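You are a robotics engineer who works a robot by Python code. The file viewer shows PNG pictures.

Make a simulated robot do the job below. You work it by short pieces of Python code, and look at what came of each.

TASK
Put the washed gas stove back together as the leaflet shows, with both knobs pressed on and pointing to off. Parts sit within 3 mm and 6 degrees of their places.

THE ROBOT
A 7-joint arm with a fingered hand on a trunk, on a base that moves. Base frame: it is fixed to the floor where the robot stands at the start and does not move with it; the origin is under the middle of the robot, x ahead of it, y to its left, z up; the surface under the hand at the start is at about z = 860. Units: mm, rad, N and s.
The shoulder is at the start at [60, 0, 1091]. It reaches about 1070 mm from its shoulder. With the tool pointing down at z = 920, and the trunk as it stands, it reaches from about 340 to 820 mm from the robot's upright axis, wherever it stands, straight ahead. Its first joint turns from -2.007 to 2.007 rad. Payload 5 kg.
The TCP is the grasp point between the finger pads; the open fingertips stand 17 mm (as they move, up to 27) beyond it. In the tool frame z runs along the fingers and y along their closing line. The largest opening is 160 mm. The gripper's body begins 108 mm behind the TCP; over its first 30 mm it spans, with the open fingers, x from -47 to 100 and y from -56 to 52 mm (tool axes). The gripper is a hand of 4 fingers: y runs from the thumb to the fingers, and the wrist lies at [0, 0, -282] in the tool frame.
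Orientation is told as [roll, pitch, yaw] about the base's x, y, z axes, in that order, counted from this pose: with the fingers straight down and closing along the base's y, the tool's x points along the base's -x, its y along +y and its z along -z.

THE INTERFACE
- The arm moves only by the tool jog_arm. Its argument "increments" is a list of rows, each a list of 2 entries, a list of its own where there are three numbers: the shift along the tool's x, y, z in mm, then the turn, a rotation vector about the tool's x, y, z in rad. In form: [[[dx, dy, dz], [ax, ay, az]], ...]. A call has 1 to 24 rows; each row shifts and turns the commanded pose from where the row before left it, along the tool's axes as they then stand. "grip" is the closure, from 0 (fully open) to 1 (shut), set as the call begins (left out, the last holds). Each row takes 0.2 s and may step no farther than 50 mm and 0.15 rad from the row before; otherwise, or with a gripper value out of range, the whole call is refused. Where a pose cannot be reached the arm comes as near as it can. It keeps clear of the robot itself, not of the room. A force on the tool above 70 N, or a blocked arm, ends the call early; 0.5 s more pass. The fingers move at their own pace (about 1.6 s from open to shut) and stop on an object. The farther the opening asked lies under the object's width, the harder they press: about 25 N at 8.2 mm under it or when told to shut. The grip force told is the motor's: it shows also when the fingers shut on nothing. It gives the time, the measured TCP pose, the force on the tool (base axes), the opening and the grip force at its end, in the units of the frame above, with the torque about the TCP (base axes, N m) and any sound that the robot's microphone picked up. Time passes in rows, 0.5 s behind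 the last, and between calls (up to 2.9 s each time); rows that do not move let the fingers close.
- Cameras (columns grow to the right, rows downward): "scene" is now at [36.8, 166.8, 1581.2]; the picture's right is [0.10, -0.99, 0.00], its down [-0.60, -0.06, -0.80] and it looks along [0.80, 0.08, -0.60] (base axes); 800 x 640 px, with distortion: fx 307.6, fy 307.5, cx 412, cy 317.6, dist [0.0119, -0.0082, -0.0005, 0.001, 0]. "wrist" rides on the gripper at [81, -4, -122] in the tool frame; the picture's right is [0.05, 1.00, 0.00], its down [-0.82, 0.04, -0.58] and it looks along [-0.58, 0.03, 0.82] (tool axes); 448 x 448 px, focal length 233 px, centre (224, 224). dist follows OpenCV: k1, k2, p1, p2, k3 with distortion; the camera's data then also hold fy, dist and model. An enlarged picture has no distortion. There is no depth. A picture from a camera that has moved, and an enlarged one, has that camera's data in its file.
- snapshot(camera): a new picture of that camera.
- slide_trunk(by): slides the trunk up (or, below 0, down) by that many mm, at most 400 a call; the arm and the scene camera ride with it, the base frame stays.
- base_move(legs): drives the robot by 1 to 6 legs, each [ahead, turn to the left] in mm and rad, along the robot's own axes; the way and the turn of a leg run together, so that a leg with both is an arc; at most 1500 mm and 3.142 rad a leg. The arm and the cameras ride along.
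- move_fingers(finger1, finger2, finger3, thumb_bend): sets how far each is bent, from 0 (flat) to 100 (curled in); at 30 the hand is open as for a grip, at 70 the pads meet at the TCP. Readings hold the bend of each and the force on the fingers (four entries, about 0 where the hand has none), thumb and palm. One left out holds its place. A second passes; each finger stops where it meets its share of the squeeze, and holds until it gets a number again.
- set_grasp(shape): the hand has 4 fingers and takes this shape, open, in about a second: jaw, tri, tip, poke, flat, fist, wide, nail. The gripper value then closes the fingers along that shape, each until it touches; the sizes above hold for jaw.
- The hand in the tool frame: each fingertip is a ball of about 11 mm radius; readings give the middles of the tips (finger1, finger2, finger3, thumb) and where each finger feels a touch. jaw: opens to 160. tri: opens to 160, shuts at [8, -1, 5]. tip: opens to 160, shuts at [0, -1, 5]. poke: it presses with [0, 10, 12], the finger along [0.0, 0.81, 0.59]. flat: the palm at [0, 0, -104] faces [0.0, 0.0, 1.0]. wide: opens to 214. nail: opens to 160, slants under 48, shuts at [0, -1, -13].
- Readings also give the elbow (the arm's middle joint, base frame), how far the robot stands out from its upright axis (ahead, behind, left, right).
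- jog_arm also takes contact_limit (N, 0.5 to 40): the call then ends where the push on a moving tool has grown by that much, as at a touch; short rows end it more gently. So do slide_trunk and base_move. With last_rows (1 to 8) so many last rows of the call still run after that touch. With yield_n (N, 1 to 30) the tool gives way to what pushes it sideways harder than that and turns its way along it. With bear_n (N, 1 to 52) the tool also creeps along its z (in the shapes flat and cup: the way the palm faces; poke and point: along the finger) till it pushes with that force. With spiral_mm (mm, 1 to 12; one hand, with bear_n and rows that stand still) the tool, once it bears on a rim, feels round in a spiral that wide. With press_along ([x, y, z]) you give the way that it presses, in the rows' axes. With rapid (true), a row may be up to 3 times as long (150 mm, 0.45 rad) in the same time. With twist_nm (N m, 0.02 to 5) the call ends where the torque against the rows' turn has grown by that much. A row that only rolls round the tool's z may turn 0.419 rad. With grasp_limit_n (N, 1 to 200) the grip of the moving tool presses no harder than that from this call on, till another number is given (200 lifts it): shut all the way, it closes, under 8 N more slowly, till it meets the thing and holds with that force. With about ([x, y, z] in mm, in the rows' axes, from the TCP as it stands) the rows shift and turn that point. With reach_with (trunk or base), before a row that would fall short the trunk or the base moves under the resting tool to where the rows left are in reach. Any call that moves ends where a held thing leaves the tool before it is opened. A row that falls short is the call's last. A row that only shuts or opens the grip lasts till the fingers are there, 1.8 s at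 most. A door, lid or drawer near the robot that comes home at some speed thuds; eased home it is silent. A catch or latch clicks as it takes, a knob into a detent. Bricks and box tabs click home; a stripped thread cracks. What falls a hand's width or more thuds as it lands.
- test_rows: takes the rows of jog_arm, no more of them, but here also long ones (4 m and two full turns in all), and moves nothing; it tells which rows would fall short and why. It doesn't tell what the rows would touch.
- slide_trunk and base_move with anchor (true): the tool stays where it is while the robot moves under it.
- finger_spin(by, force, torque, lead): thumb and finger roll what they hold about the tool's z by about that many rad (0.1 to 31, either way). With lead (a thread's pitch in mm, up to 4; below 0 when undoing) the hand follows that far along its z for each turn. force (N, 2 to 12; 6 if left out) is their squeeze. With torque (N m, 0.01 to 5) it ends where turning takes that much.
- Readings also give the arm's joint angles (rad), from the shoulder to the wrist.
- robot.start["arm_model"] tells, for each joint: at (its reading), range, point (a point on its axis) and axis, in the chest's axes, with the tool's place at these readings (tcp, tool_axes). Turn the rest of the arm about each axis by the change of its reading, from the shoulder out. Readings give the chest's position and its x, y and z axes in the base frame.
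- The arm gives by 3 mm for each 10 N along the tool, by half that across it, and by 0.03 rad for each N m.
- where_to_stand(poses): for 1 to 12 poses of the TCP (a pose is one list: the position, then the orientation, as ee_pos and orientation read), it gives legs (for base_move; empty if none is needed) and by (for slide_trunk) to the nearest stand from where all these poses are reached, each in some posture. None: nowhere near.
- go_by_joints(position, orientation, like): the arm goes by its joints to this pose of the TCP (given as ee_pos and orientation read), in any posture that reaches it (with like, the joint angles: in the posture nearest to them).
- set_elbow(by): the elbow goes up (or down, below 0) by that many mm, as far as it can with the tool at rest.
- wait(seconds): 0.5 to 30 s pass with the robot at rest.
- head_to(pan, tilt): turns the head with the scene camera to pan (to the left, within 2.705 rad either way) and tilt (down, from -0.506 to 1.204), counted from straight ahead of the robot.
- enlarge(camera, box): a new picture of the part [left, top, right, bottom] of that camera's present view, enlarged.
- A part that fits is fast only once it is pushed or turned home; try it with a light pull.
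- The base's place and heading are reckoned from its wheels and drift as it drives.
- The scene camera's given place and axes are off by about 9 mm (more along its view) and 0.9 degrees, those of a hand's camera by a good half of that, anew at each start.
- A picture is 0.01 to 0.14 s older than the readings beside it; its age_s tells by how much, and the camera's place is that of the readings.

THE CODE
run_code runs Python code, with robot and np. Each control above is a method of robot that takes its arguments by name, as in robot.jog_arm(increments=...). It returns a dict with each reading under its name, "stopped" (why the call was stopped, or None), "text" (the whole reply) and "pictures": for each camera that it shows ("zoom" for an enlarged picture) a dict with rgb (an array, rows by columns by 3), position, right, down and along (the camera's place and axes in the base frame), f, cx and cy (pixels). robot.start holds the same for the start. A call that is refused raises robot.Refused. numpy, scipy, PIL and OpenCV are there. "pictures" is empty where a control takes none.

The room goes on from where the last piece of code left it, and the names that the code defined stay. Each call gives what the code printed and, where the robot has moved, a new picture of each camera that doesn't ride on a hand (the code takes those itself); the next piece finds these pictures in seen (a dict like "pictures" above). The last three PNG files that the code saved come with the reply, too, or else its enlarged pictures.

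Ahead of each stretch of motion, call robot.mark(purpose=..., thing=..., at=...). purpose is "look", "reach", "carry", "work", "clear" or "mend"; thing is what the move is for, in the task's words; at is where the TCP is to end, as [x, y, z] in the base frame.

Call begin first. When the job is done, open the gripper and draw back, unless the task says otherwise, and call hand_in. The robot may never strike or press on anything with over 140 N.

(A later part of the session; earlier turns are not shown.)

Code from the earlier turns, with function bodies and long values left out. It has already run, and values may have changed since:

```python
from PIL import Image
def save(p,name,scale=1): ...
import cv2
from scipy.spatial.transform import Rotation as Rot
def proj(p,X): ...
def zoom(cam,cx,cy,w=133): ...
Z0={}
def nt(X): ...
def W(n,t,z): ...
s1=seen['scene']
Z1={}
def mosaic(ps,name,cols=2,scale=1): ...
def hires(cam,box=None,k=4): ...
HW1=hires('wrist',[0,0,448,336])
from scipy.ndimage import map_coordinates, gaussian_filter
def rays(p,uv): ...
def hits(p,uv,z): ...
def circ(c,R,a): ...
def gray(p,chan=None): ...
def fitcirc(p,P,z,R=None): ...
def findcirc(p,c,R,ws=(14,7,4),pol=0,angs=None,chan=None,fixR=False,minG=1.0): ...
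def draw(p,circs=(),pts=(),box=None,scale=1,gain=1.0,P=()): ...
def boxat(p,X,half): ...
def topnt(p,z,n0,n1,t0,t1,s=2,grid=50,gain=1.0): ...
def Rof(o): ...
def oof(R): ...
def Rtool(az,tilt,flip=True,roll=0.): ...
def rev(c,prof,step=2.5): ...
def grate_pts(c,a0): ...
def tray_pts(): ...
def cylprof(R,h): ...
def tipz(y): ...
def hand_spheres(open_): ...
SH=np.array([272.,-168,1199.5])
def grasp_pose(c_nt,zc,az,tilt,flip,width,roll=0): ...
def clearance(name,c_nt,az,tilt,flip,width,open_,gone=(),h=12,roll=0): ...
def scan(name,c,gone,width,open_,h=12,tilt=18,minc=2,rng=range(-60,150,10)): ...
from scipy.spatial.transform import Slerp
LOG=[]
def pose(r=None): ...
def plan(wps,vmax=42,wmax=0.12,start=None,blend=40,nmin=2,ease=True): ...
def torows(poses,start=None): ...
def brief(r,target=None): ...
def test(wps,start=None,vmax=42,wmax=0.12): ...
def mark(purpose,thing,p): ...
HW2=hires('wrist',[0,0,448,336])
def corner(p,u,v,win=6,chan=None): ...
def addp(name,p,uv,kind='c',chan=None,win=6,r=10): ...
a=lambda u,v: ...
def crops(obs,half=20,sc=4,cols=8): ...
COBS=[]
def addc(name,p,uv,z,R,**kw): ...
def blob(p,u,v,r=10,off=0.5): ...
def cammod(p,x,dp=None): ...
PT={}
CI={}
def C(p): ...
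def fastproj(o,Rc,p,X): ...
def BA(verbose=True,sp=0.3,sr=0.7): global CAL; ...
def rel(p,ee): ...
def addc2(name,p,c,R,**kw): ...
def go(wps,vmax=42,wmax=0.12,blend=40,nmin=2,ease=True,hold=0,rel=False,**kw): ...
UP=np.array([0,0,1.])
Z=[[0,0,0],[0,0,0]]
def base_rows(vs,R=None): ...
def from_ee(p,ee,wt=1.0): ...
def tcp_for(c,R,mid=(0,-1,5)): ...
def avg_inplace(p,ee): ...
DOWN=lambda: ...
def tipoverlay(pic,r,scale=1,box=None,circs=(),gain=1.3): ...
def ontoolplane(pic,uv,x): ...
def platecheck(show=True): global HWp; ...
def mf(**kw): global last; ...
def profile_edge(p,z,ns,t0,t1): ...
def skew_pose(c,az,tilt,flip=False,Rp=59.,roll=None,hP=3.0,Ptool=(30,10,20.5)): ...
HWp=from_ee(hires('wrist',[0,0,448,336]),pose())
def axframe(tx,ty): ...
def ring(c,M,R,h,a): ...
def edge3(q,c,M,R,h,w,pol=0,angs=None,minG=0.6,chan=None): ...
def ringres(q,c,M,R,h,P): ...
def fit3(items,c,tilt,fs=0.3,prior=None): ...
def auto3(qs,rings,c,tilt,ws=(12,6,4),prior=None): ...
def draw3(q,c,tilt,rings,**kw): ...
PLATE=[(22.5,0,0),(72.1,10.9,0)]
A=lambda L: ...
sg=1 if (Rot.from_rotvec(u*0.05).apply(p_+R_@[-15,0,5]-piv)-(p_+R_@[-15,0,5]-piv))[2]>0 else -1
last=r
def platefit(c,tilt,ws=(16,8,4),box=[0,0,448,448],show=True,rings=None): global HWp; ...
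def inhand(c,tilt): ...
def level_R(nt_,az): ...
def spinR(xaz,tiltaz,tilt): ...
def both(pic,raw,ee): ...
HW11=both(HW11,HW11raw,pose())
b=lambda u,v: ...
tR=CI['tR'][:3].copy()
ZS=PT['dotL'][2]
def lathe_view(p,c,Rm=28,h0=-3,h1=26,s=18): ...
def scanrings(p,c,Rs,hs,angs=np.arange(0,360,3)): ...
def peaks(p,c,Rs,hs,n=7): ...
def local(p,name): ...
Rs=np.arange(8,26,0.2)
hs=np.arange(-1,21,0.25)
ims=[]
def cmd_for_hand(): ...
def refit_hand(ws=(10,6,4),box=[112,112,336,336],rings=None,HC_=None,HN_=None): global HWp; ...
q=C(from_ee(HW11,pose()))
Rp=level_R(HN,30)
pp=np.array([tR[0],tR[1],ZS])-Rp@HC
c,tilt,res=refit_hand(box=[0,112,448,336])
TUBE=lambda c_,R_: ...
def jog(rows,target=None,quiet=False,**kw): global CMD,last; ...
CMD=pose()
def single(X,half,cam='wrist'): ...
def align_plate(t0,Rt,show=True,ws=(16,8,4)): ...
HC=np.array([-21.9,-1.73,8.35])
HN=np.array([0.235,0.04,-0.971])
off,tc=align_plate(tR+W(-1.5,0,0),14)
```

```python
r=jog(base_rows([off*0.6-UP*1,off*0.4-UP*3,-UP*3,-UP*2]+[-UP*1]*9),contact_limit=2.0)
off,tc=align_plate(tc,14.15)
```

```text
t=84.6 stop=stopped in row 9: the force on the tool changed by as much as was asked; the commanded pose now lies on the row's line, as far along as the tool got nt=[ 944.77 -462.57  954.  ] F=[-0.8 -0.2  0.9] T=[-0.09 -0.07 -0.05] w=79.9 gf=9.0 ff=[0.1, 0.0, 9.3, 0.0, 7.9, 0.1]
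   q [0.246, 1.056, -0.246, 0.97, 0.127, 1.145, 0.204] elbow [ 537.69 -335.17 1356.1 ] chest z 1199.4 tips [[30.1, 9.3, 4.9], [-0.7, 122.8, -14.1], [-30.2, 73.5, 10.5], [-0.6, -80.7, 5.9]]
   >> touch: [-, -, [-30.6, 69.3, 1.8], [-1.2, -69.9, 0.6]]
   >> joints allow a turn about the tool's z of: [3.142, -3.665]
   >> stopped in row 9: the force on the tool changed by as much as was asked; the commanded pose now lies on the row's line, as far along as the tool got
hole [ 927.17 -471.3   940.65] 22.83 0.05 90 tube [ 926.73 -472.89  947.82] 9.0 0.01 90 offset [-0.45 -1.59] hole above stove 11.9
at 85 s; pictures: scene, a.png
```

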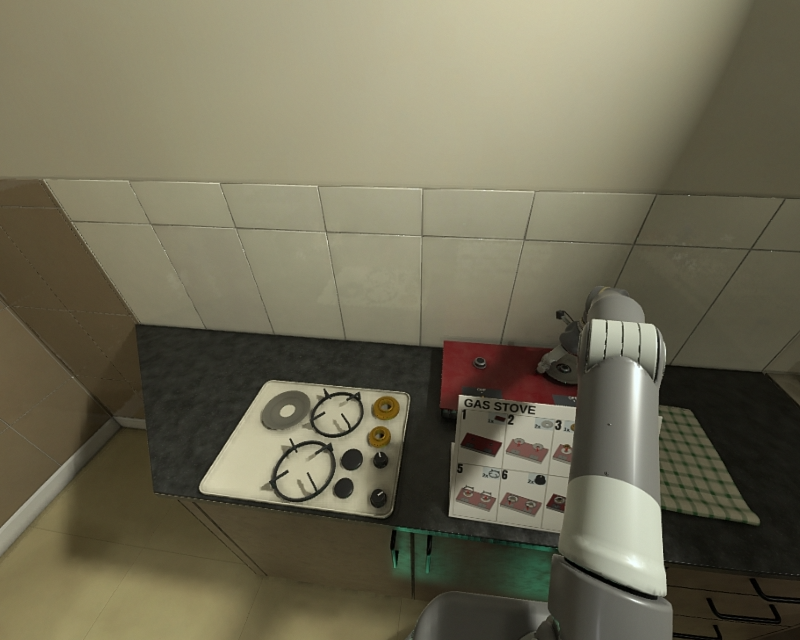

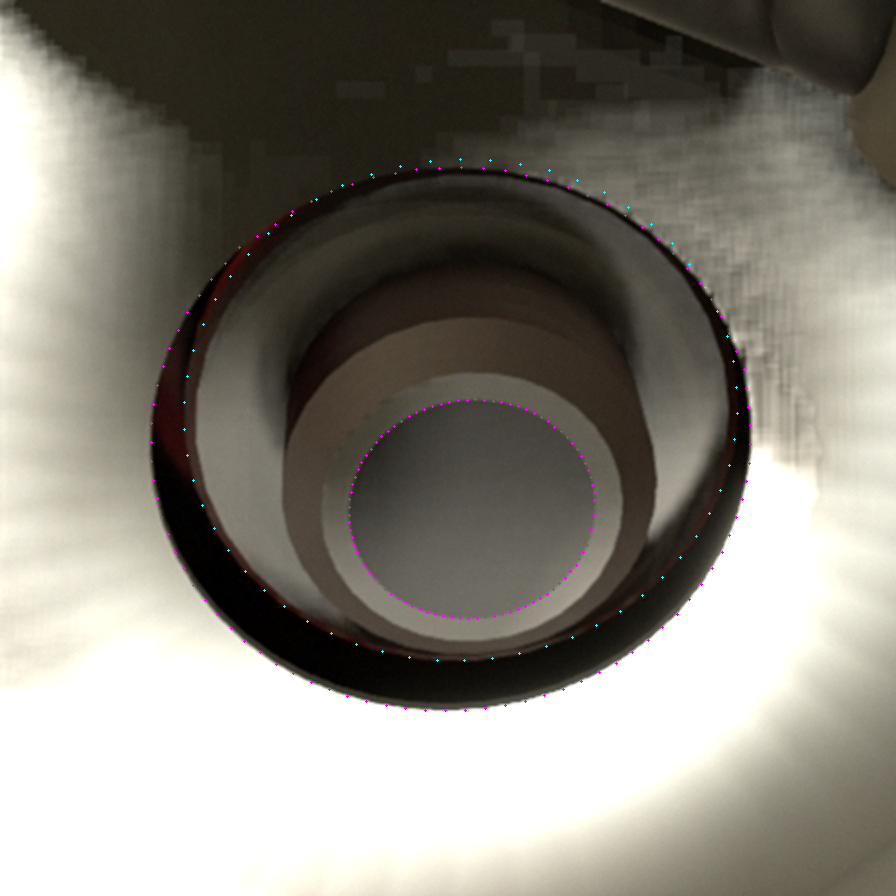

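```python
r=jog(base_rows([off*0.5,off*0.5])+[Z]*2,grasp_limit_n=9)
off,tc=align_plate(tc,14.15)
```

```text
t=85.4 stop=None nt=[ 942.57 -465.47  952.1 ] F=[0.3 0.  1.1] T=[-0.05 -0.06  0.02] w=79.8 gf=8.4 ff=[0.1, 0.0, 8.7, 0.1, 7.6, 0.0]
   q [0.251, 1.052, -0.244, 0.976, 0.127, 1.143, 0.199] elbow [ 538.62 -338.32 1357.1 ] chest z 1199.4 tips [[30.1, 9.3, 4.9], [-0.7, 122.8, -14.1], [-30.2, 73.5, 10.5], [0.9, -80.8, 4.9]]
   >> mean force: [-0.05, 0.88, 0.56]
   >> touch: [-, -, [-30.0, 69.5, 1.6], [-0.8, -69.2, -0.7]]
   >> joints allow a turn about the tool's z of: [3.142, -3.665]
hole [ 924.49 -474.21  938.76] 22.95 0.08 90 tube [ 926.63 -473.22  947.82] 8.88 0.01 90 offset [2.14 0.99] hole above stove 10.0
at 85 s; pictures: scene, a.png
```

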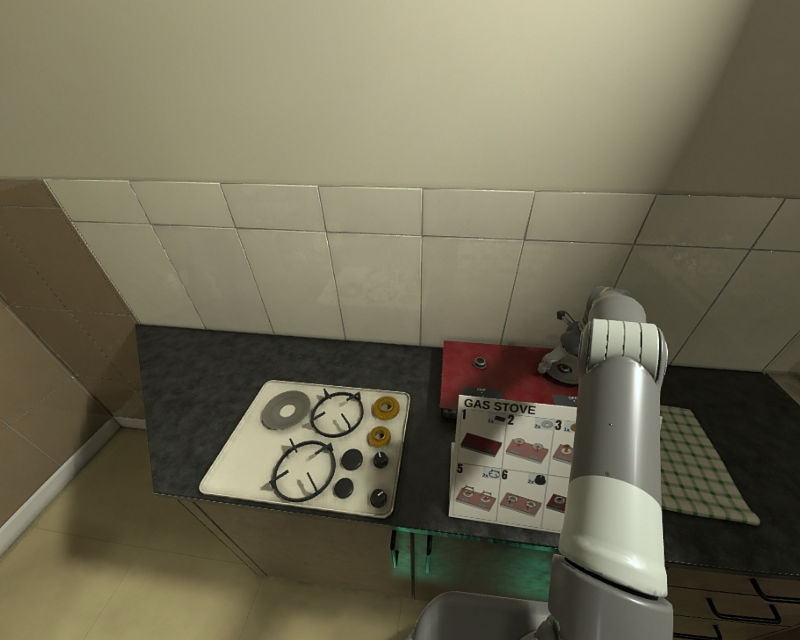

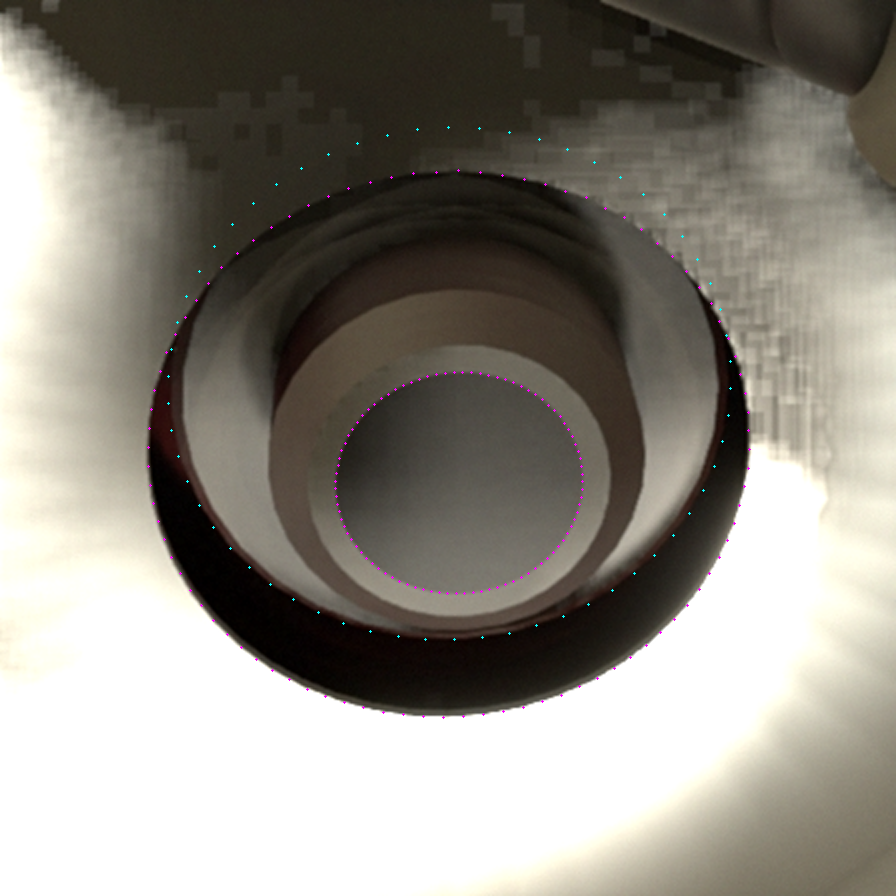

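```python
r=jog(base_rows([off*0.45,off*0.45])+[Z]*2)
off,tc=align_plate(tc,14.15)
```

```text
t=86.3 stop=None nt=[ 946.62 -461.68  953.3 ] F=[ 0.4 -0.8  0.6] T=[-0.07 -0.03  0.  ] w=79.8 gf=8.9 ff=[0.1, 0.0, 8.7, 0.1, 7.5, 0.0]
   q [0.248, 1.058, -0.246, 0.965, 0.126, 1.148, 0.204] elbow [ 540.42 -335.05 1357.3 ] chest z 1199.4 tips [[30.1, 9.3, 4.9], [-0.7, 122.8, -14.1], [-30.2, 73.5, 10.5], [0.9, -80.8, 4.9]]
   >> mean force: [-0.1, -0.29, 0.9]
   >> touch: [-, -, [-30.1, 69.1, 2.3], [-0.6, -70.1, -0.9]]
   >> joints allow a turn about the tool's z of: [3.142, -3.665]
hole [ 928.44 -470.45  940.01] 22.96 0.1 89 tube [ 928.12 -471.27  947.82] 8.96 0.01 90 offset [-0.31 -0.82] hole above stove 11.3
at 86 s; pictures: scene, a.png
```

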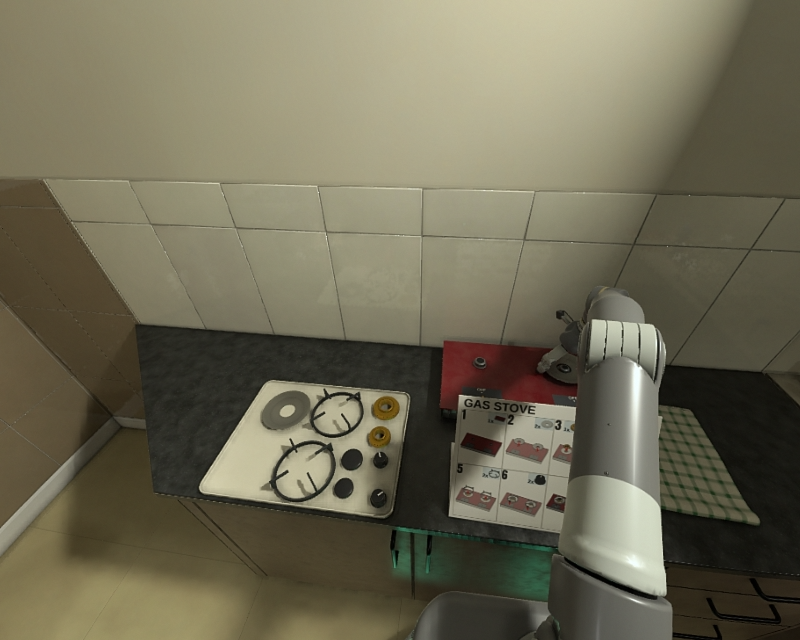

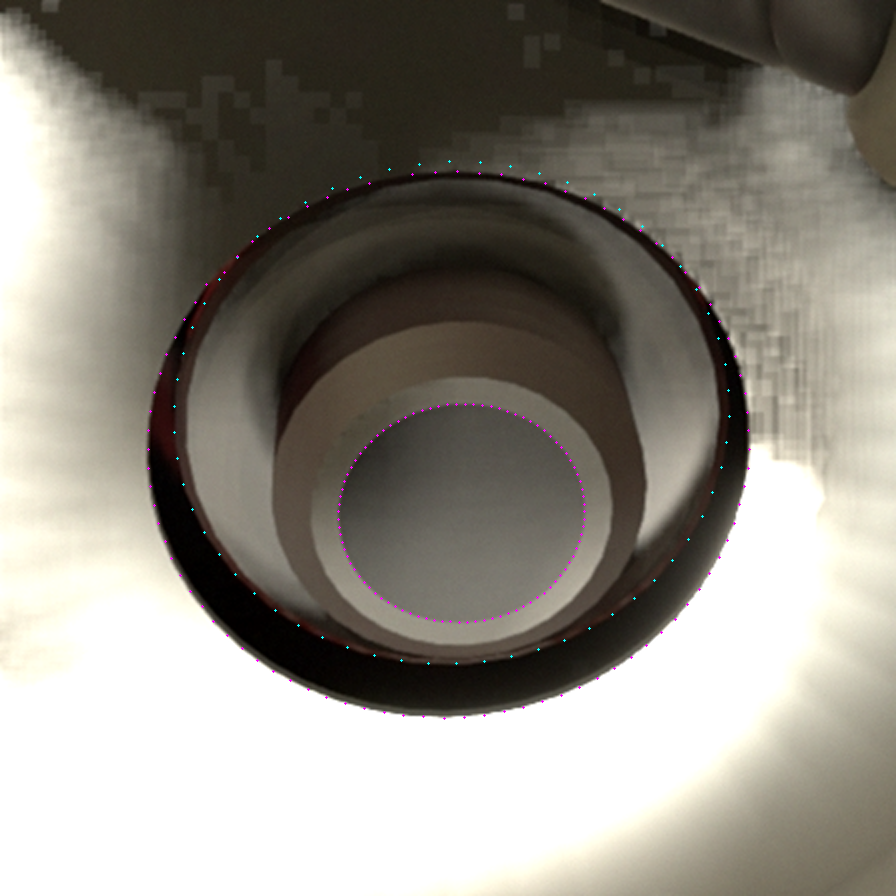

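```python
mark('clear','drip plate on the right burner',pose()[0]+UP*60)
r=mf(finger3=29,thumb_bend=29)
def seated(tc_,h0=1.5,show=True):
    pic=single(np.array([tc_[0],tc_[1],ZS+8]),34); q=C(pic)
    if show: save(pic,'a.png',2)
    return pic
pic=seated(tc)
c,tilt=platefit(np.array([tc[0],tc[1],ZS+1.5]),np.zeros(2),ws=(20,10,5),box=[0,112,448,448],show=False); print('above stove',c[2]-ZS)
Image.fromarray(draw3(C(HWp),c,tilt,PLATE,scale=0.7,gain=1.1)).save('b.png')
```

```text
t=87.2 stop=None nt=[ 946.78 -461.53  952.8 ] F=[-0.1  0.1 -0.6] T=[-0.01  0.02  0.  ] w=79.1 gf=2.2 ff=[0.1, 0.1, 2.4, 0.0, 2.3, 0.0]
   q [0.25, 1.059, -0.244, 0.963, 0.126, 1.15, 0.201] elbow [ 540.42 -335.05 1357.3 ] chest z 1199.4 tips [[30.1, 9.3, 4.9], [-0.7, 122.8, -14.1], [-30.0, 77.7, 9.9], [-0.4, -79.7, 6.9]]
   >> mean force: [-0.31, -0.03, 0.12]
   >> touch: [-, -, [-29.6, 69.4, -1.0], [-0.9, -67.9, 1.0]]
   bend [71.0, 3.0, 36.0, 35.0]
hole [ 929.55 -473.16  933.26] tilt deg 0.5 normal [-0.    0.01  1.  ] res 0.31
rim centre in tool [-22.15   1.11   3.61] normal in tool [0.237, 0.03, -0.971]
above stove 4.537202234694973
at 87 s; pictures: scene, a.png, b.png
```

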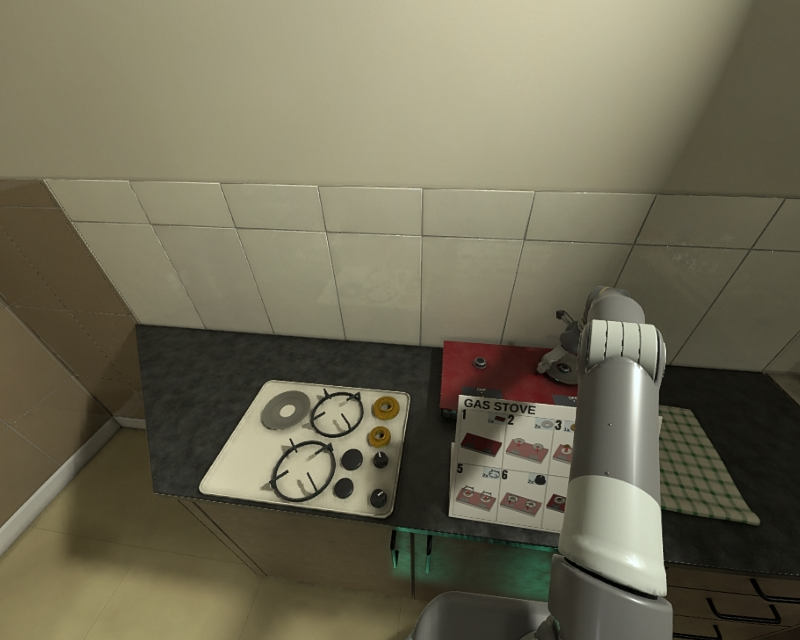

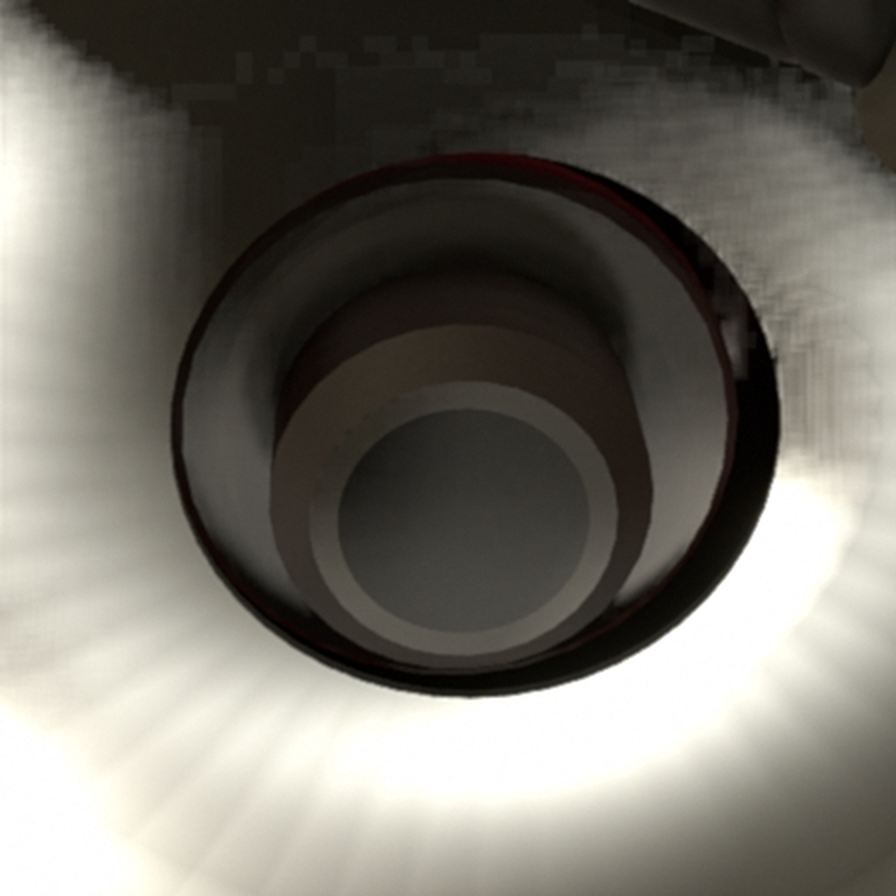

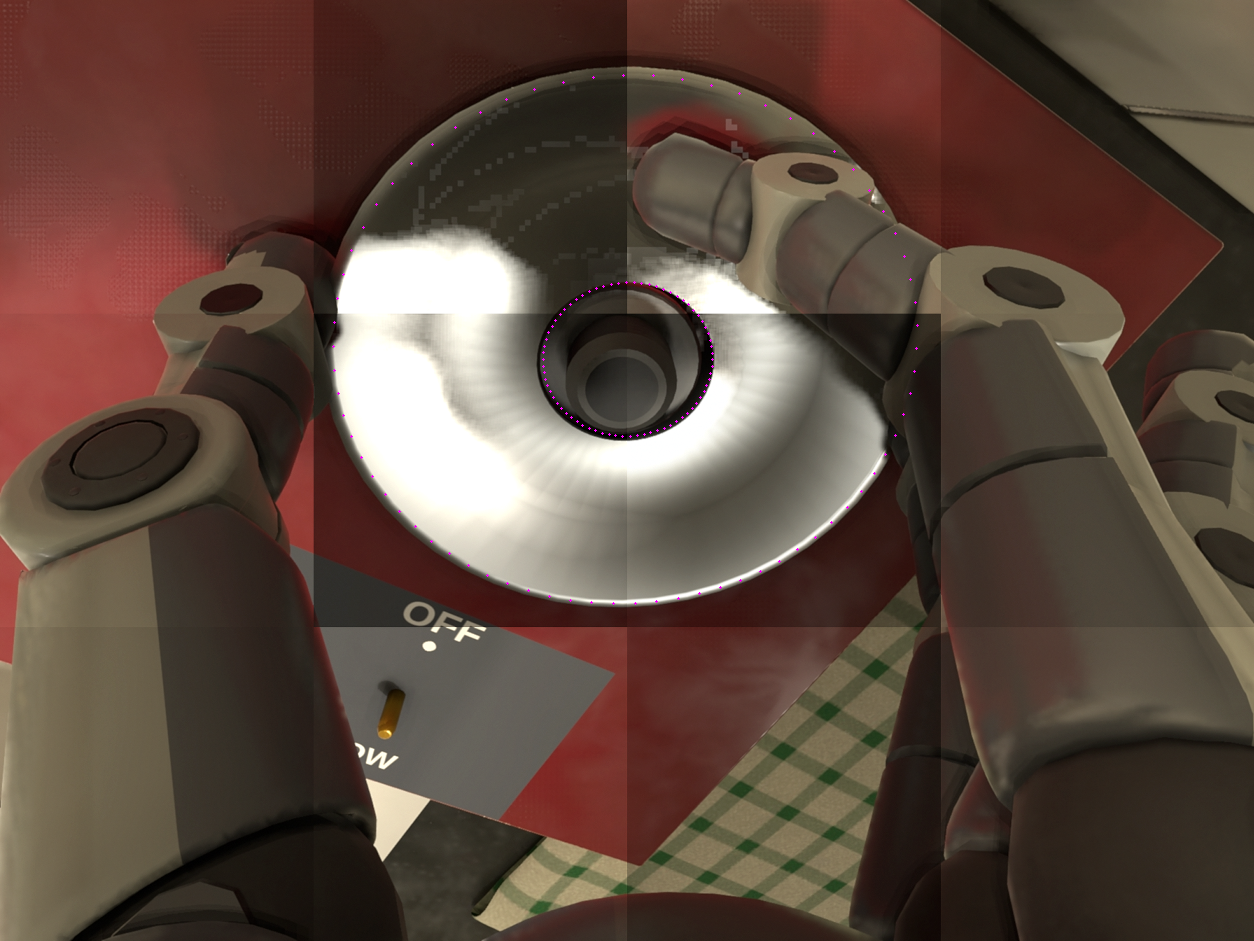

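```python
p_,R_=pose(); pic=single(p_+R_@HC,34); q=C(pic)
h=findcirc(q,p_+R_@(HC+[0,2,0]),22.9,ws=(12,6,3)); t=findcirc(q,[tc[0],tc[1],ZS+19.1],9,ws=(12,6,3),pol=1,minG=0.3)
print(nt(h['c']),h['R'],h['rms'],nt(t['c']),t['R'],'offset',nt(t['c']-h['c'])[:2],'tool',R_.T@((t['c']-h['c'])*[1,1,0]))
Image.fromarray(draw(q,P=[h['P'],t['P']],scale=2,gain=1.6)).save('a.png')
```

```text
[ 931.08 -471.07  939.58] 22.483949859888753 0.08783316239807891 [ 928.18 -471.35  947.82] 8.963722145415623 offset [-2.9  -0.28] tool [-2.58 -1.2  -0.67]
at 87 s; pictures: a.png
```

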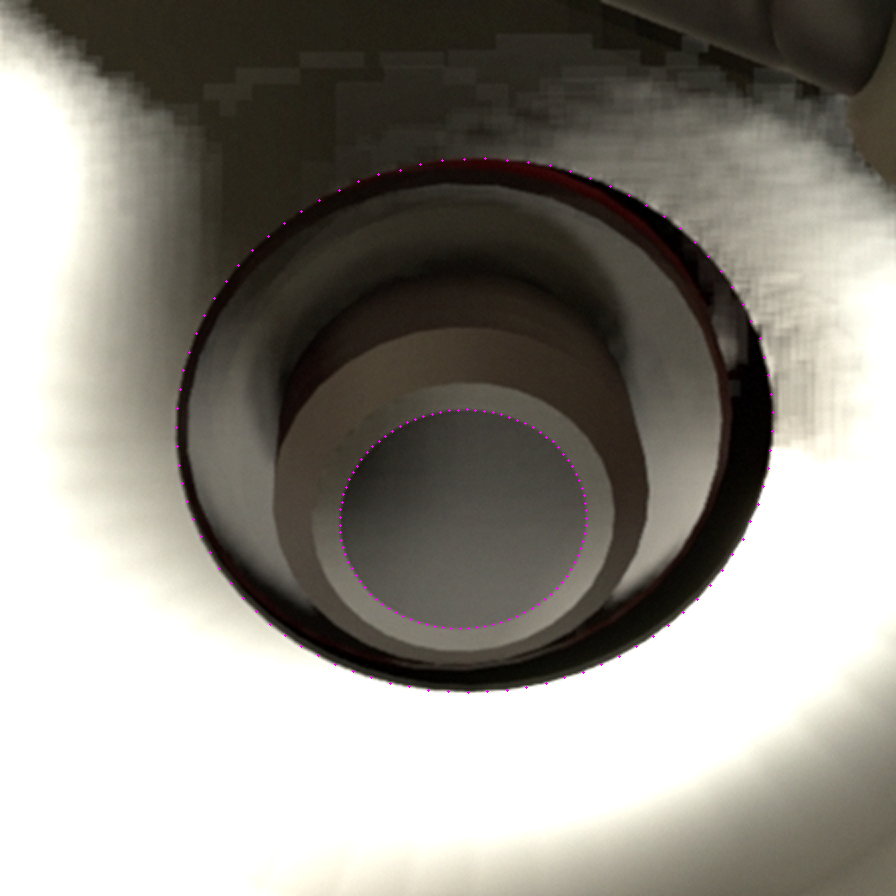

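```python
o=q['position']; hc=o+(h['c']-o)*22.95/h['R']; off=(t['c']-hc)*[1,1,0]; print(nt(off),hc[2]-ZS)
r=jog(base_rows([off*0.9])+[Z]*8)
print(last['bend'])
def seat_check(tc_,Rd,h0=1.5,ws=(14,7,3)):
    pic=single(np.array([tc_[0],tc_[1],ZS+8]),34); q=C(pic)
    t=findcirc(q,[tc_[0],tc_[1],ZS+19.1],Rd,ws=(12,6,3),pol=1,minG=0.3)
    save(pic,'a.png',2); return pic,t
pic,t=seat_check(tc,9)
```

```text
[-1.7   0.66  0.  ] 7.760564270446935
t=89.1 stop=None nt=[ 943.81 -462.84  952.4 ] F=[ 0.1  0.1 -0.2] T=[ 0.01 -0.02  0.  ] w=79.0 gf=2.0 ff=[0.2, 0.0, 2.7, 0.1, 2.3, 0.0]
   q [0.25, 1.056, -0.244, 0.97, 0.127, 1.147, 0.201] elbow [ 535.5  -336.68 1356.8 ] chest z 1199.4 tips [[30.1, 9.3, 4.9], [-0.7, 122.8, -14.1], [-30.0, 77.7, 9.9], [-0.4, -79.7, 6.9]]
   >> mean force: [0.15, -0.05, -0.57]
   >> touch: [-, -, [-29.3, 70.4, 1.9], [-0.9, -68.2, 1.8]]
   >> joints allow a turn about the tool's z of: [3.142, -3.665]
[71.0, 3.0, 36.0, 35.0]
at 89 s; pictures: scene, a.png
```

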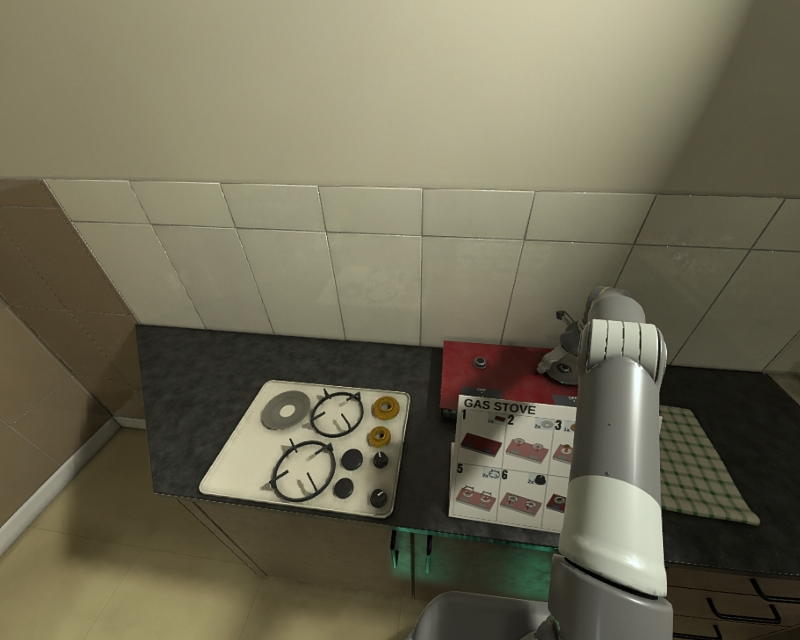

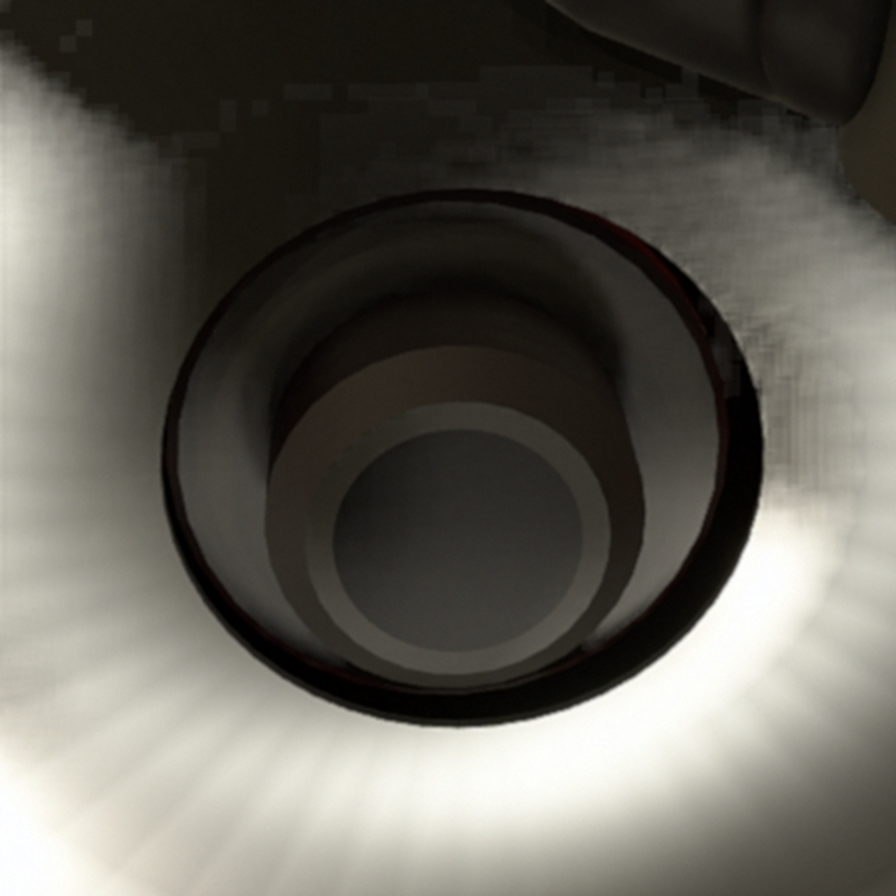

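```python
def hole_vs_tube(tc_,Rd,hc0,show=True):
    pic=single(hc0,34); q=C(pic); o=q['position']
    h=findcirc(q,hc0,22.6,ws=(12,6,3)); t=findcirc(q,[tc_[0],tc_[1],ZS+19.1],Rd,ws=(12,6,3),pol=1,minG=0.3)
    hc=o+(h['c']-o)*22.95/h['R']; tcc=o+(t['c']-o)*(Rd-0.03)/t['R']; off=(t['c']-hc)*[1,1,0]
    print('hole',nt(hc),round(h['rms'],2),h['n'],'above stove',round(hc[2]-ZS,1),'| tube',nt(t['c']),round(t['R'],2),'| offset',nt(off)[:2],'tool',(pose()[1].T@off)[:2])
    if show: Image.fromarray(draw(q,P=[h['P'],t['P']],scale=2,gain=1.6)).save('a.png')
    return off,hc,t['c']
off,hc,tc=hole_vs_tube(t['c'],9,t['c']*[1,1,0]+UP*(ZS+7.5))
```

```text
hole [ 926.99 -473.42  935.98] 0.09 90 above stove 7.3 | tube [ 926.58 -472.5   947.82] 8.95 | offset [-0.4   0.92] tool [ 0.11 -1.  ]
at 89 s; pictures: a.png
```

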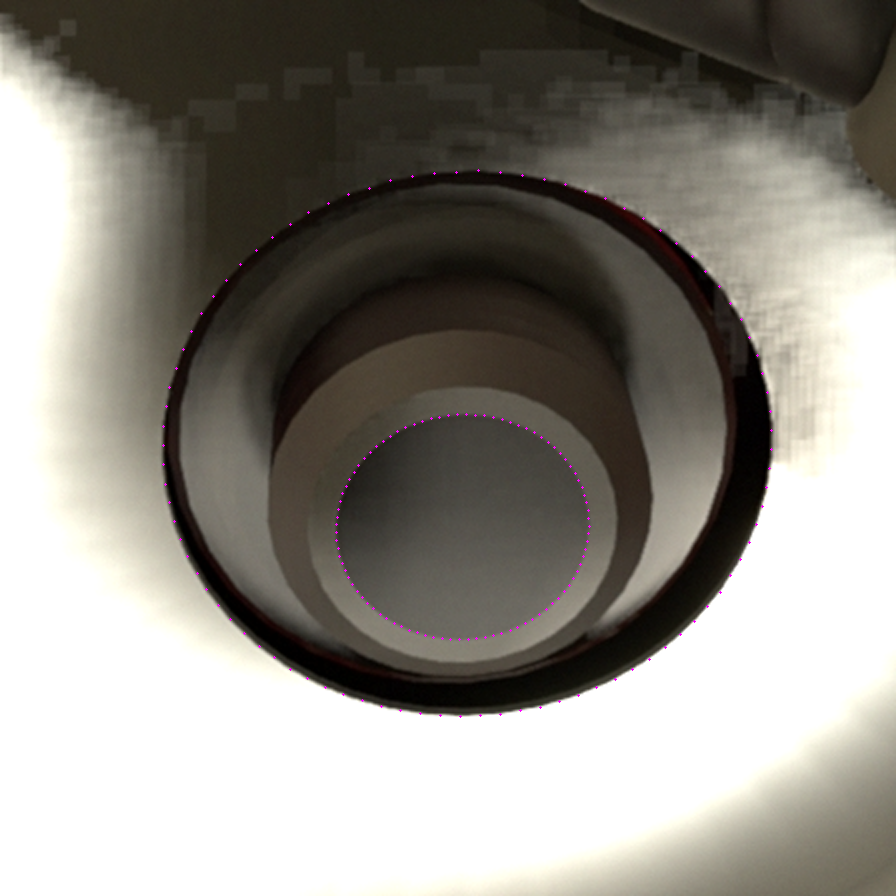

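```python
r=jog(base_rows([off*1.1])+[Z]*2)
off,hc,tc=hole_vs_tube(tc,9,hc+off,show=False)
if np.linalg.norm(off)<1.1:
    r=mf(finger3=18,thumb_bend=18)
    off,hc,tc=hole_vs_tube(tc,9,tc*[1,1,0]+UP*(ZS+3))
```

```text
t=89.8 stop=None nt=[ 943.61 -462.23  953.4 ] F=[0.2 0.  0. ] T=[-0.04 -0.01  0.  ] w=79.0 gf=2.8 ff=[0.1, 0.0, 2.5, 0.1, 2.4, 0.0]
   q [0.248, 1.052, -0.244, 0.977, 0.129, 1.143, 0.201] elbow [ 537.78 -338.   1360.2 ] chest z 1199.4 tips [[30.1, 9.3, 4.9], [-0.7, 122.8, -14.1], [-30.0, 77.7, 9.9], [-0.4, -79.7, 6.9]]
   >> mean force: [0.37, -0.11, -0.31]
   >> touch: [-, -, [-28.7, 69.6, -0.3], [-0.9, -67.8, 2.1]]
   >> joints allow a turn about the tool's z of: [3.142, -3.665]
hole [ 926.78 -472.81  936.96] 0.09 90 above stove 8.2 | tube [ 926.71 -473.04  947.82] 9.0 | offset [-0.06 -0.23] tool [-0.17  0.17]
t=91.1 stop=None nt=[ 943.48 -462.29  953.7 ] F=[ 0.2  0.2 -0.2] T=[ 0.   -0.03 -0.03] w=88.8 gf=0.0 ff=[0.0, 0.0, 0.1, 0.0, 0.0, 0.0]
   q [0.248, 1.052, -0.244, 0.977, 0.129, 1.145, 0.201] elbow [ 537.78 -338.   1360.2 ] chest z 1199.4 tips [[30.1, 7.5, 3.1], [-0.7, 122.8, -14.1], [-29.8, 94.0, 4.9], [-0.3, -90.3, 4.0]]
   >> mean force: [0.14, 0.17, -0.1]
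   bend [71.0, 3.0, 28.0, 32.0]
hole [ 926.35 -473.81  929.59] 0.12 84 above stove 0.9 | tube [ 926.73 -472.96  947.82] 8.99 | offset [0.38 0.85] tool [ 0.74 -0.54]
at 91 s; pictures: scene, a.png
```

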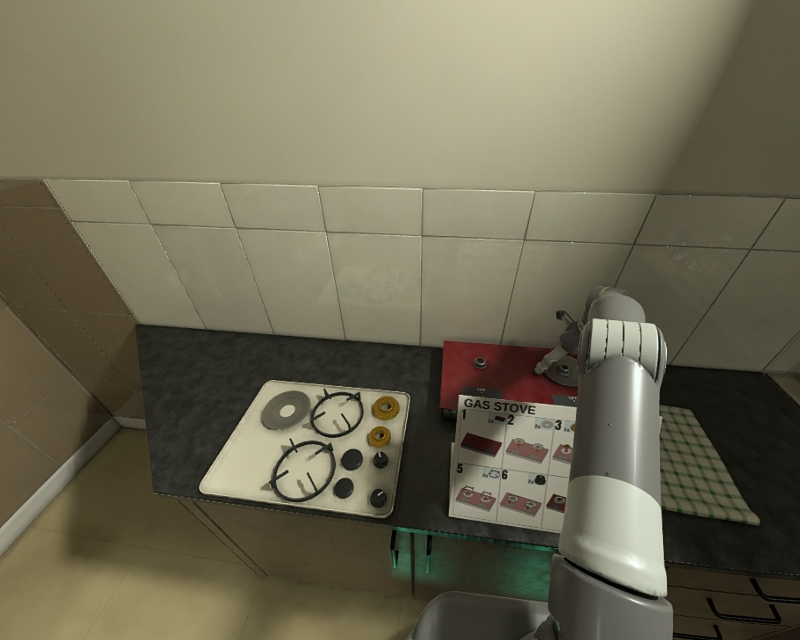

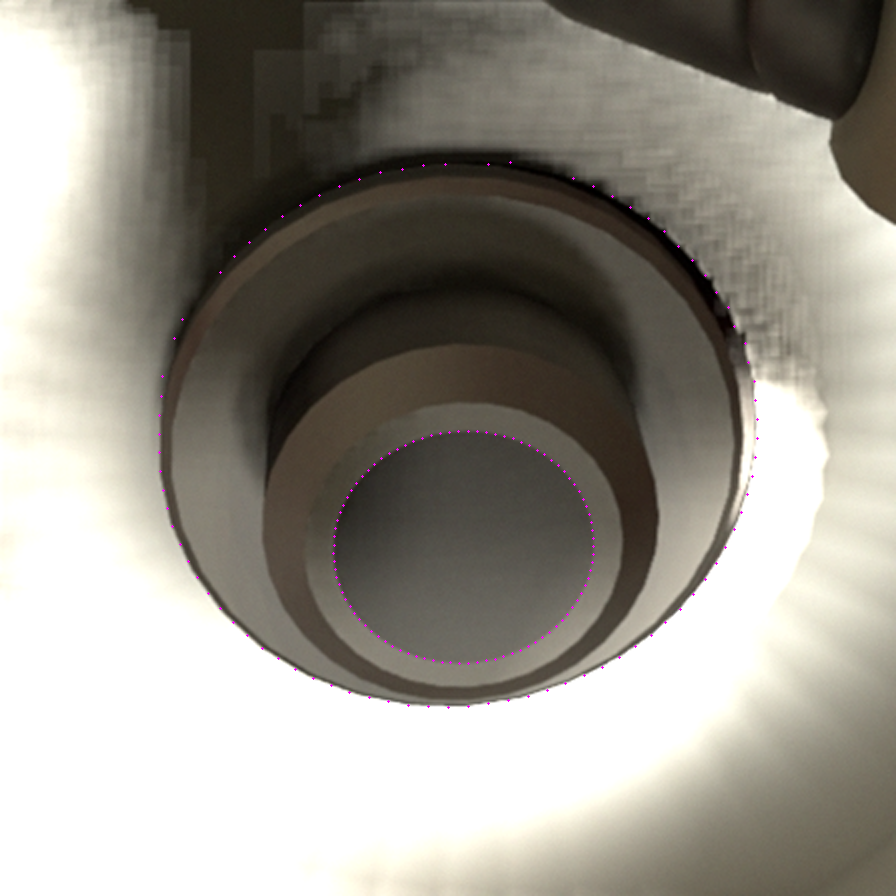

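```python
r=mf(finger3=30,thumb_bend=30)
def rot_about(p,R,piv,axis,deg):
    Q=Rot.from_rotvec(np.array(axis)*np.radians(deg)).as_matrix(); return piv+Q@(p-piv),Q@R
cpl=CI['p1h'][:3].copy()
def plate_pick(cpl,az=50,extra=7.5):
    gp,gR,inf=skew_pose(cpl,az,11.5,Rp=54.0,roll=0.8); gp[2]=889.6
    piv=gp+gR@np.array([36.6,5.6,16.1]); p2,R2=rot_about(gp,gR,piv,inf['u'],sg*extra); return p2,R2,inf
gp,gR,inf=plate_pick(cpl); print(nt(gp),np.degrees(np.arccos(-gR[2,2])),np.linalg.norm(gp-282*gR[:,2]-SH))
p0,Rn=pose()
mark('clear','drip plate on the right burner',p0+UP*80)
r=go([(p0+UP*45,Rn),(p0+W(-25,90,90),spinR(45,30,14)),(W(860,-80,1040),spinR(115,38,15))],44,0.14,blend=60,grasp_limit_n=30)
mark('reach','second drip plate',gp)
r=go([(W(735,250,1005),spinR(205,48,18)),(gp+UP*70,gR),(gp+UP*28,gR)],44,0.14,blend=60)
print(last['bend'])
HWp=from_ee(hires('wrist',[0,0,448,336]),pose())
f1=findcirc(C(HWp),cpl,22.5,pol=-1,ws=(30,15,8,5)); print(nt(f1['c']),f1['R'],f1['rms'])
save(HWp,'a.png',0.7); save(zoom('scene',560,370,100),'b.png')
```

```text
t=92.0 stop=None nt=[ 943.48 -462.29  953.6 ] F=[-0.4  0.3 -0.7] T=[-0.01 -0.02  0.02] w=87.1 gf=0.0 ff=[0.1, 0.0, 0.1, 0.1, 0.0, 0.0]
   q [0.248, 1.052, -0.244, 0.977, 0.129, 1.143, 0.201] elbow [ 537.78 -338.   1360.2 ] chest z 1199.4 tips [[30.1, 7.5, 3.1], [-0.7, 122.8, -14.1], [-30.7, 91.7, 5.9], [-0.2, -89.2, 4.7]]
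   >> mean force: [0.12, 0.08, 0.07]
   bend [71.0, 3.0, 30.0, 31.0]
[678.49 374.82 893.72] 19.002466191997357 705.7429152669756
t=95.3 stop=None nt=[ 861.12  -80.59 1039.5 ] F=[0.2 0.6 0. ] T=[-0.01  0.01  0.01] w=90.0 gf=0.1 ff=[0.0, 0.0, 0.1, 0.1, 0.0, 0.0] err=[ 1.12 -0.59 -0.5 ] rot=[0.14 0.01 0.17]
   q [-0.11, 0.656, 0.087, 1.461, -0.157, 0.922, -0.524] elbow [ 455.27 -210.01 1481.1 ] chest z 1199.4 tips [[30.1, 7.5, 3.1], [-0.7, 122.8, -14.1], [-30.7, 91.7, 5.9], [0.5, -92.2, 4.0]]
   >> joints allow a turn about the tool's z of: [4.538, -2.967]
t=99.3 stop=None nt=[679.37 376.76 923.3 ] F=[-0.1  0.5  0. ] T=[0.05 0.   0.03] w=90.0 gf=0.0 ff=[0.0, 0.0, 0.0, 0.0, 0.0, 0.0] err=[0.88 1.94 1.58] rot=[-0.1  -0.03 -0.19]
   q [-0.712, 1.056, 0.353, 1.101, -0.752, 0.86, -1.442] elbow [ 443.04   -2.02 1357.2 ] chest z 1199.4 tips [[30.1, 7.5, 3.1], [-0.7, 122.8, -14.1], [-30.7, 91.7, 5.9], [0.5, -92.2, 4.0]]
   >> joints allow a turn about the tool's z of: [5.411, -1.571]
[71.0, 3.0, 30.0, 31.0]
[700.13 395.74 864.83] 22.2346491923987 0.10643967187731158
at 99 s; pictures: scene, a.png, b.png
```

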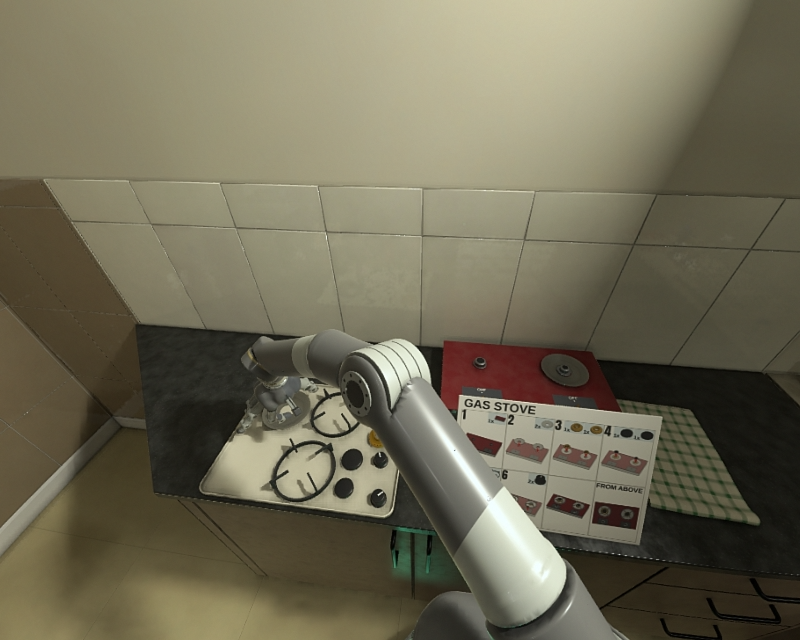

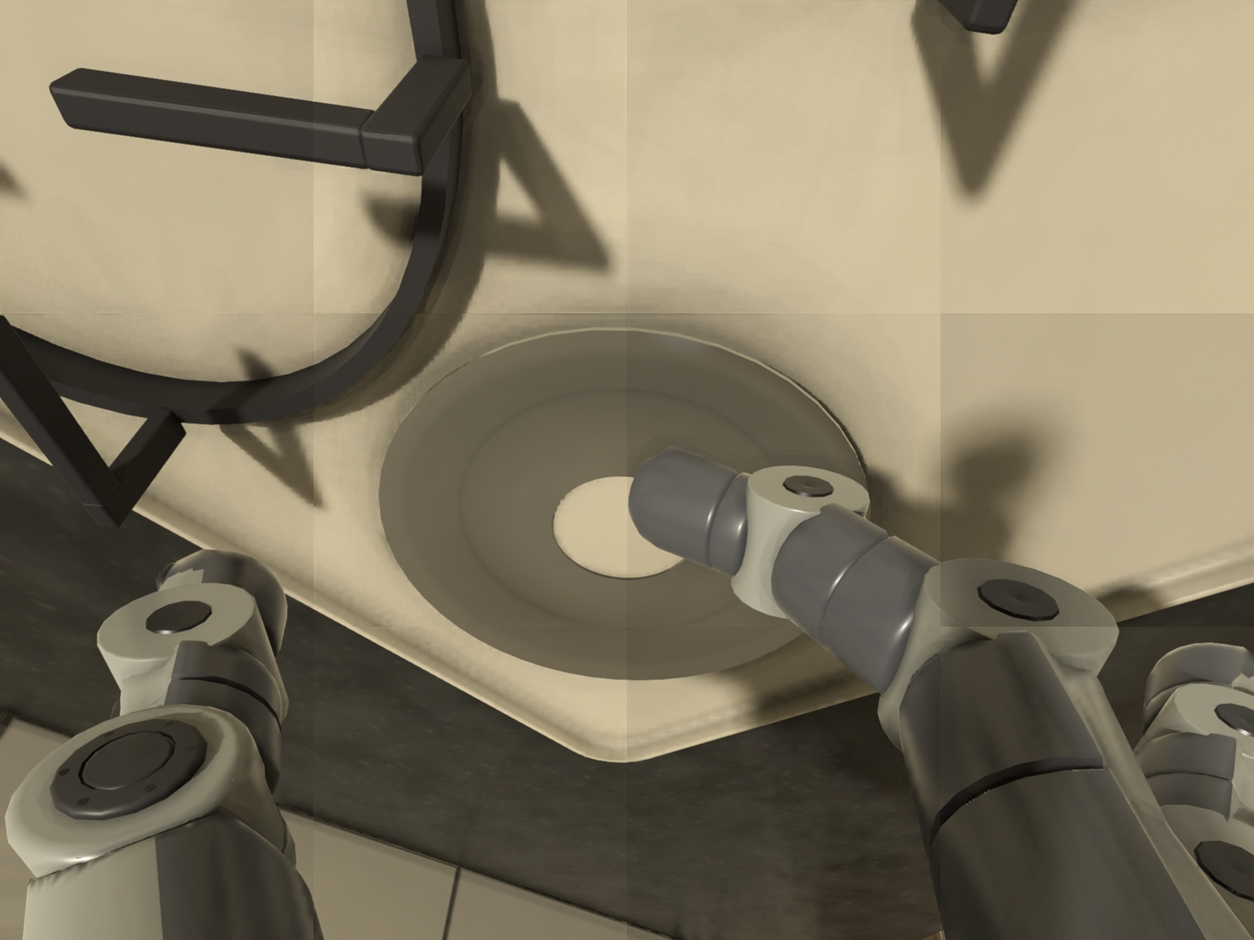

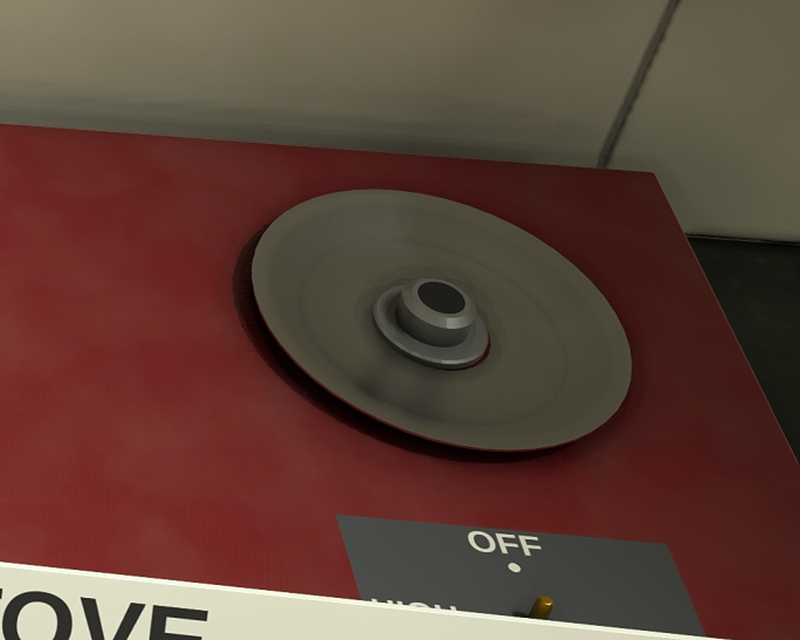

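```python
mark('work','second drip plate, press its slope to tip it up',gp)
ps=[(gp+UP*h,gR) for h in [21,15,11,9,7.5,6,4.5,3,2,1,0,-1,-2,-3,-4]]
r=jog(torows(ps,CMD),(gp,gR),contact_limit=9)
PLATE=[(22.9,0,0),(72.1,10.9,0)]
d=inf['d']
c,tilt=platefit(cpl+d*6.2+UP*24.5,np.cross(UP,d)[:2]*np.radians(29.2),ws=(30,16,8,4),box=[0,112,448,448])
M=axframe(*tilt); p_,R_=pose(); rc=c+10.9*M[:,2]
for nm,t in (('f3',[-30,75,10.5]),('thumb',[0,-81,6.5])):
    X=M.T@(p_+R_@np.array(t)-rc); print(nm,'R',np.hypot(X[0],X[1]).round(1),'above rim',X[2].round(1),'ang',np.degrees(np.arctan2(X[1],X[0])).round(1))
```

```text
t=103.0 stop=None nt=[678.24 375.49 892.1 ] F=[-1.8  0.8  6.3] T=[-0.17  0.14 -0.06] w=86.3 gf=2.9 ff=[6.7, 0.1, 0.1, 0.1, 0.1, 0.1] err=[-0.26  0.66 -1.62] rot=[-0.16  0.16 -0.24]
   q [-0.717, 1.101, 0.344, 1.094, -0.752, 0.815, -1.415] elbow [ 445.87    4.18 1342.3 ] chest z 1199.5 tips [[30.0, 4.5, 3.1], [-0.7, 122.8, -14.1], [-30.7, 91.7, 5.9], [0.5, -92.2, 4.0]]
   >> touch: [[36.6, 1.0, 15.3], -, -, -]
   >> joints allow a turn about the tool's z of: [5.411, -1.745]
hole [697.48 389.08 888.3 ] tilt deg 28.9 normal [-0.3  -0.38  0.88] res 0.21
rim centre in tool [-18.42  -6.14   0.39] normal in tool [0.178, -0.045, -0.983]
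f3 R 81.1 above rim -15.7 ang 155.0
thumb R 77.3 above rim 0.7 ang -32.6
at 103 s; pictures: scene, a.png
```

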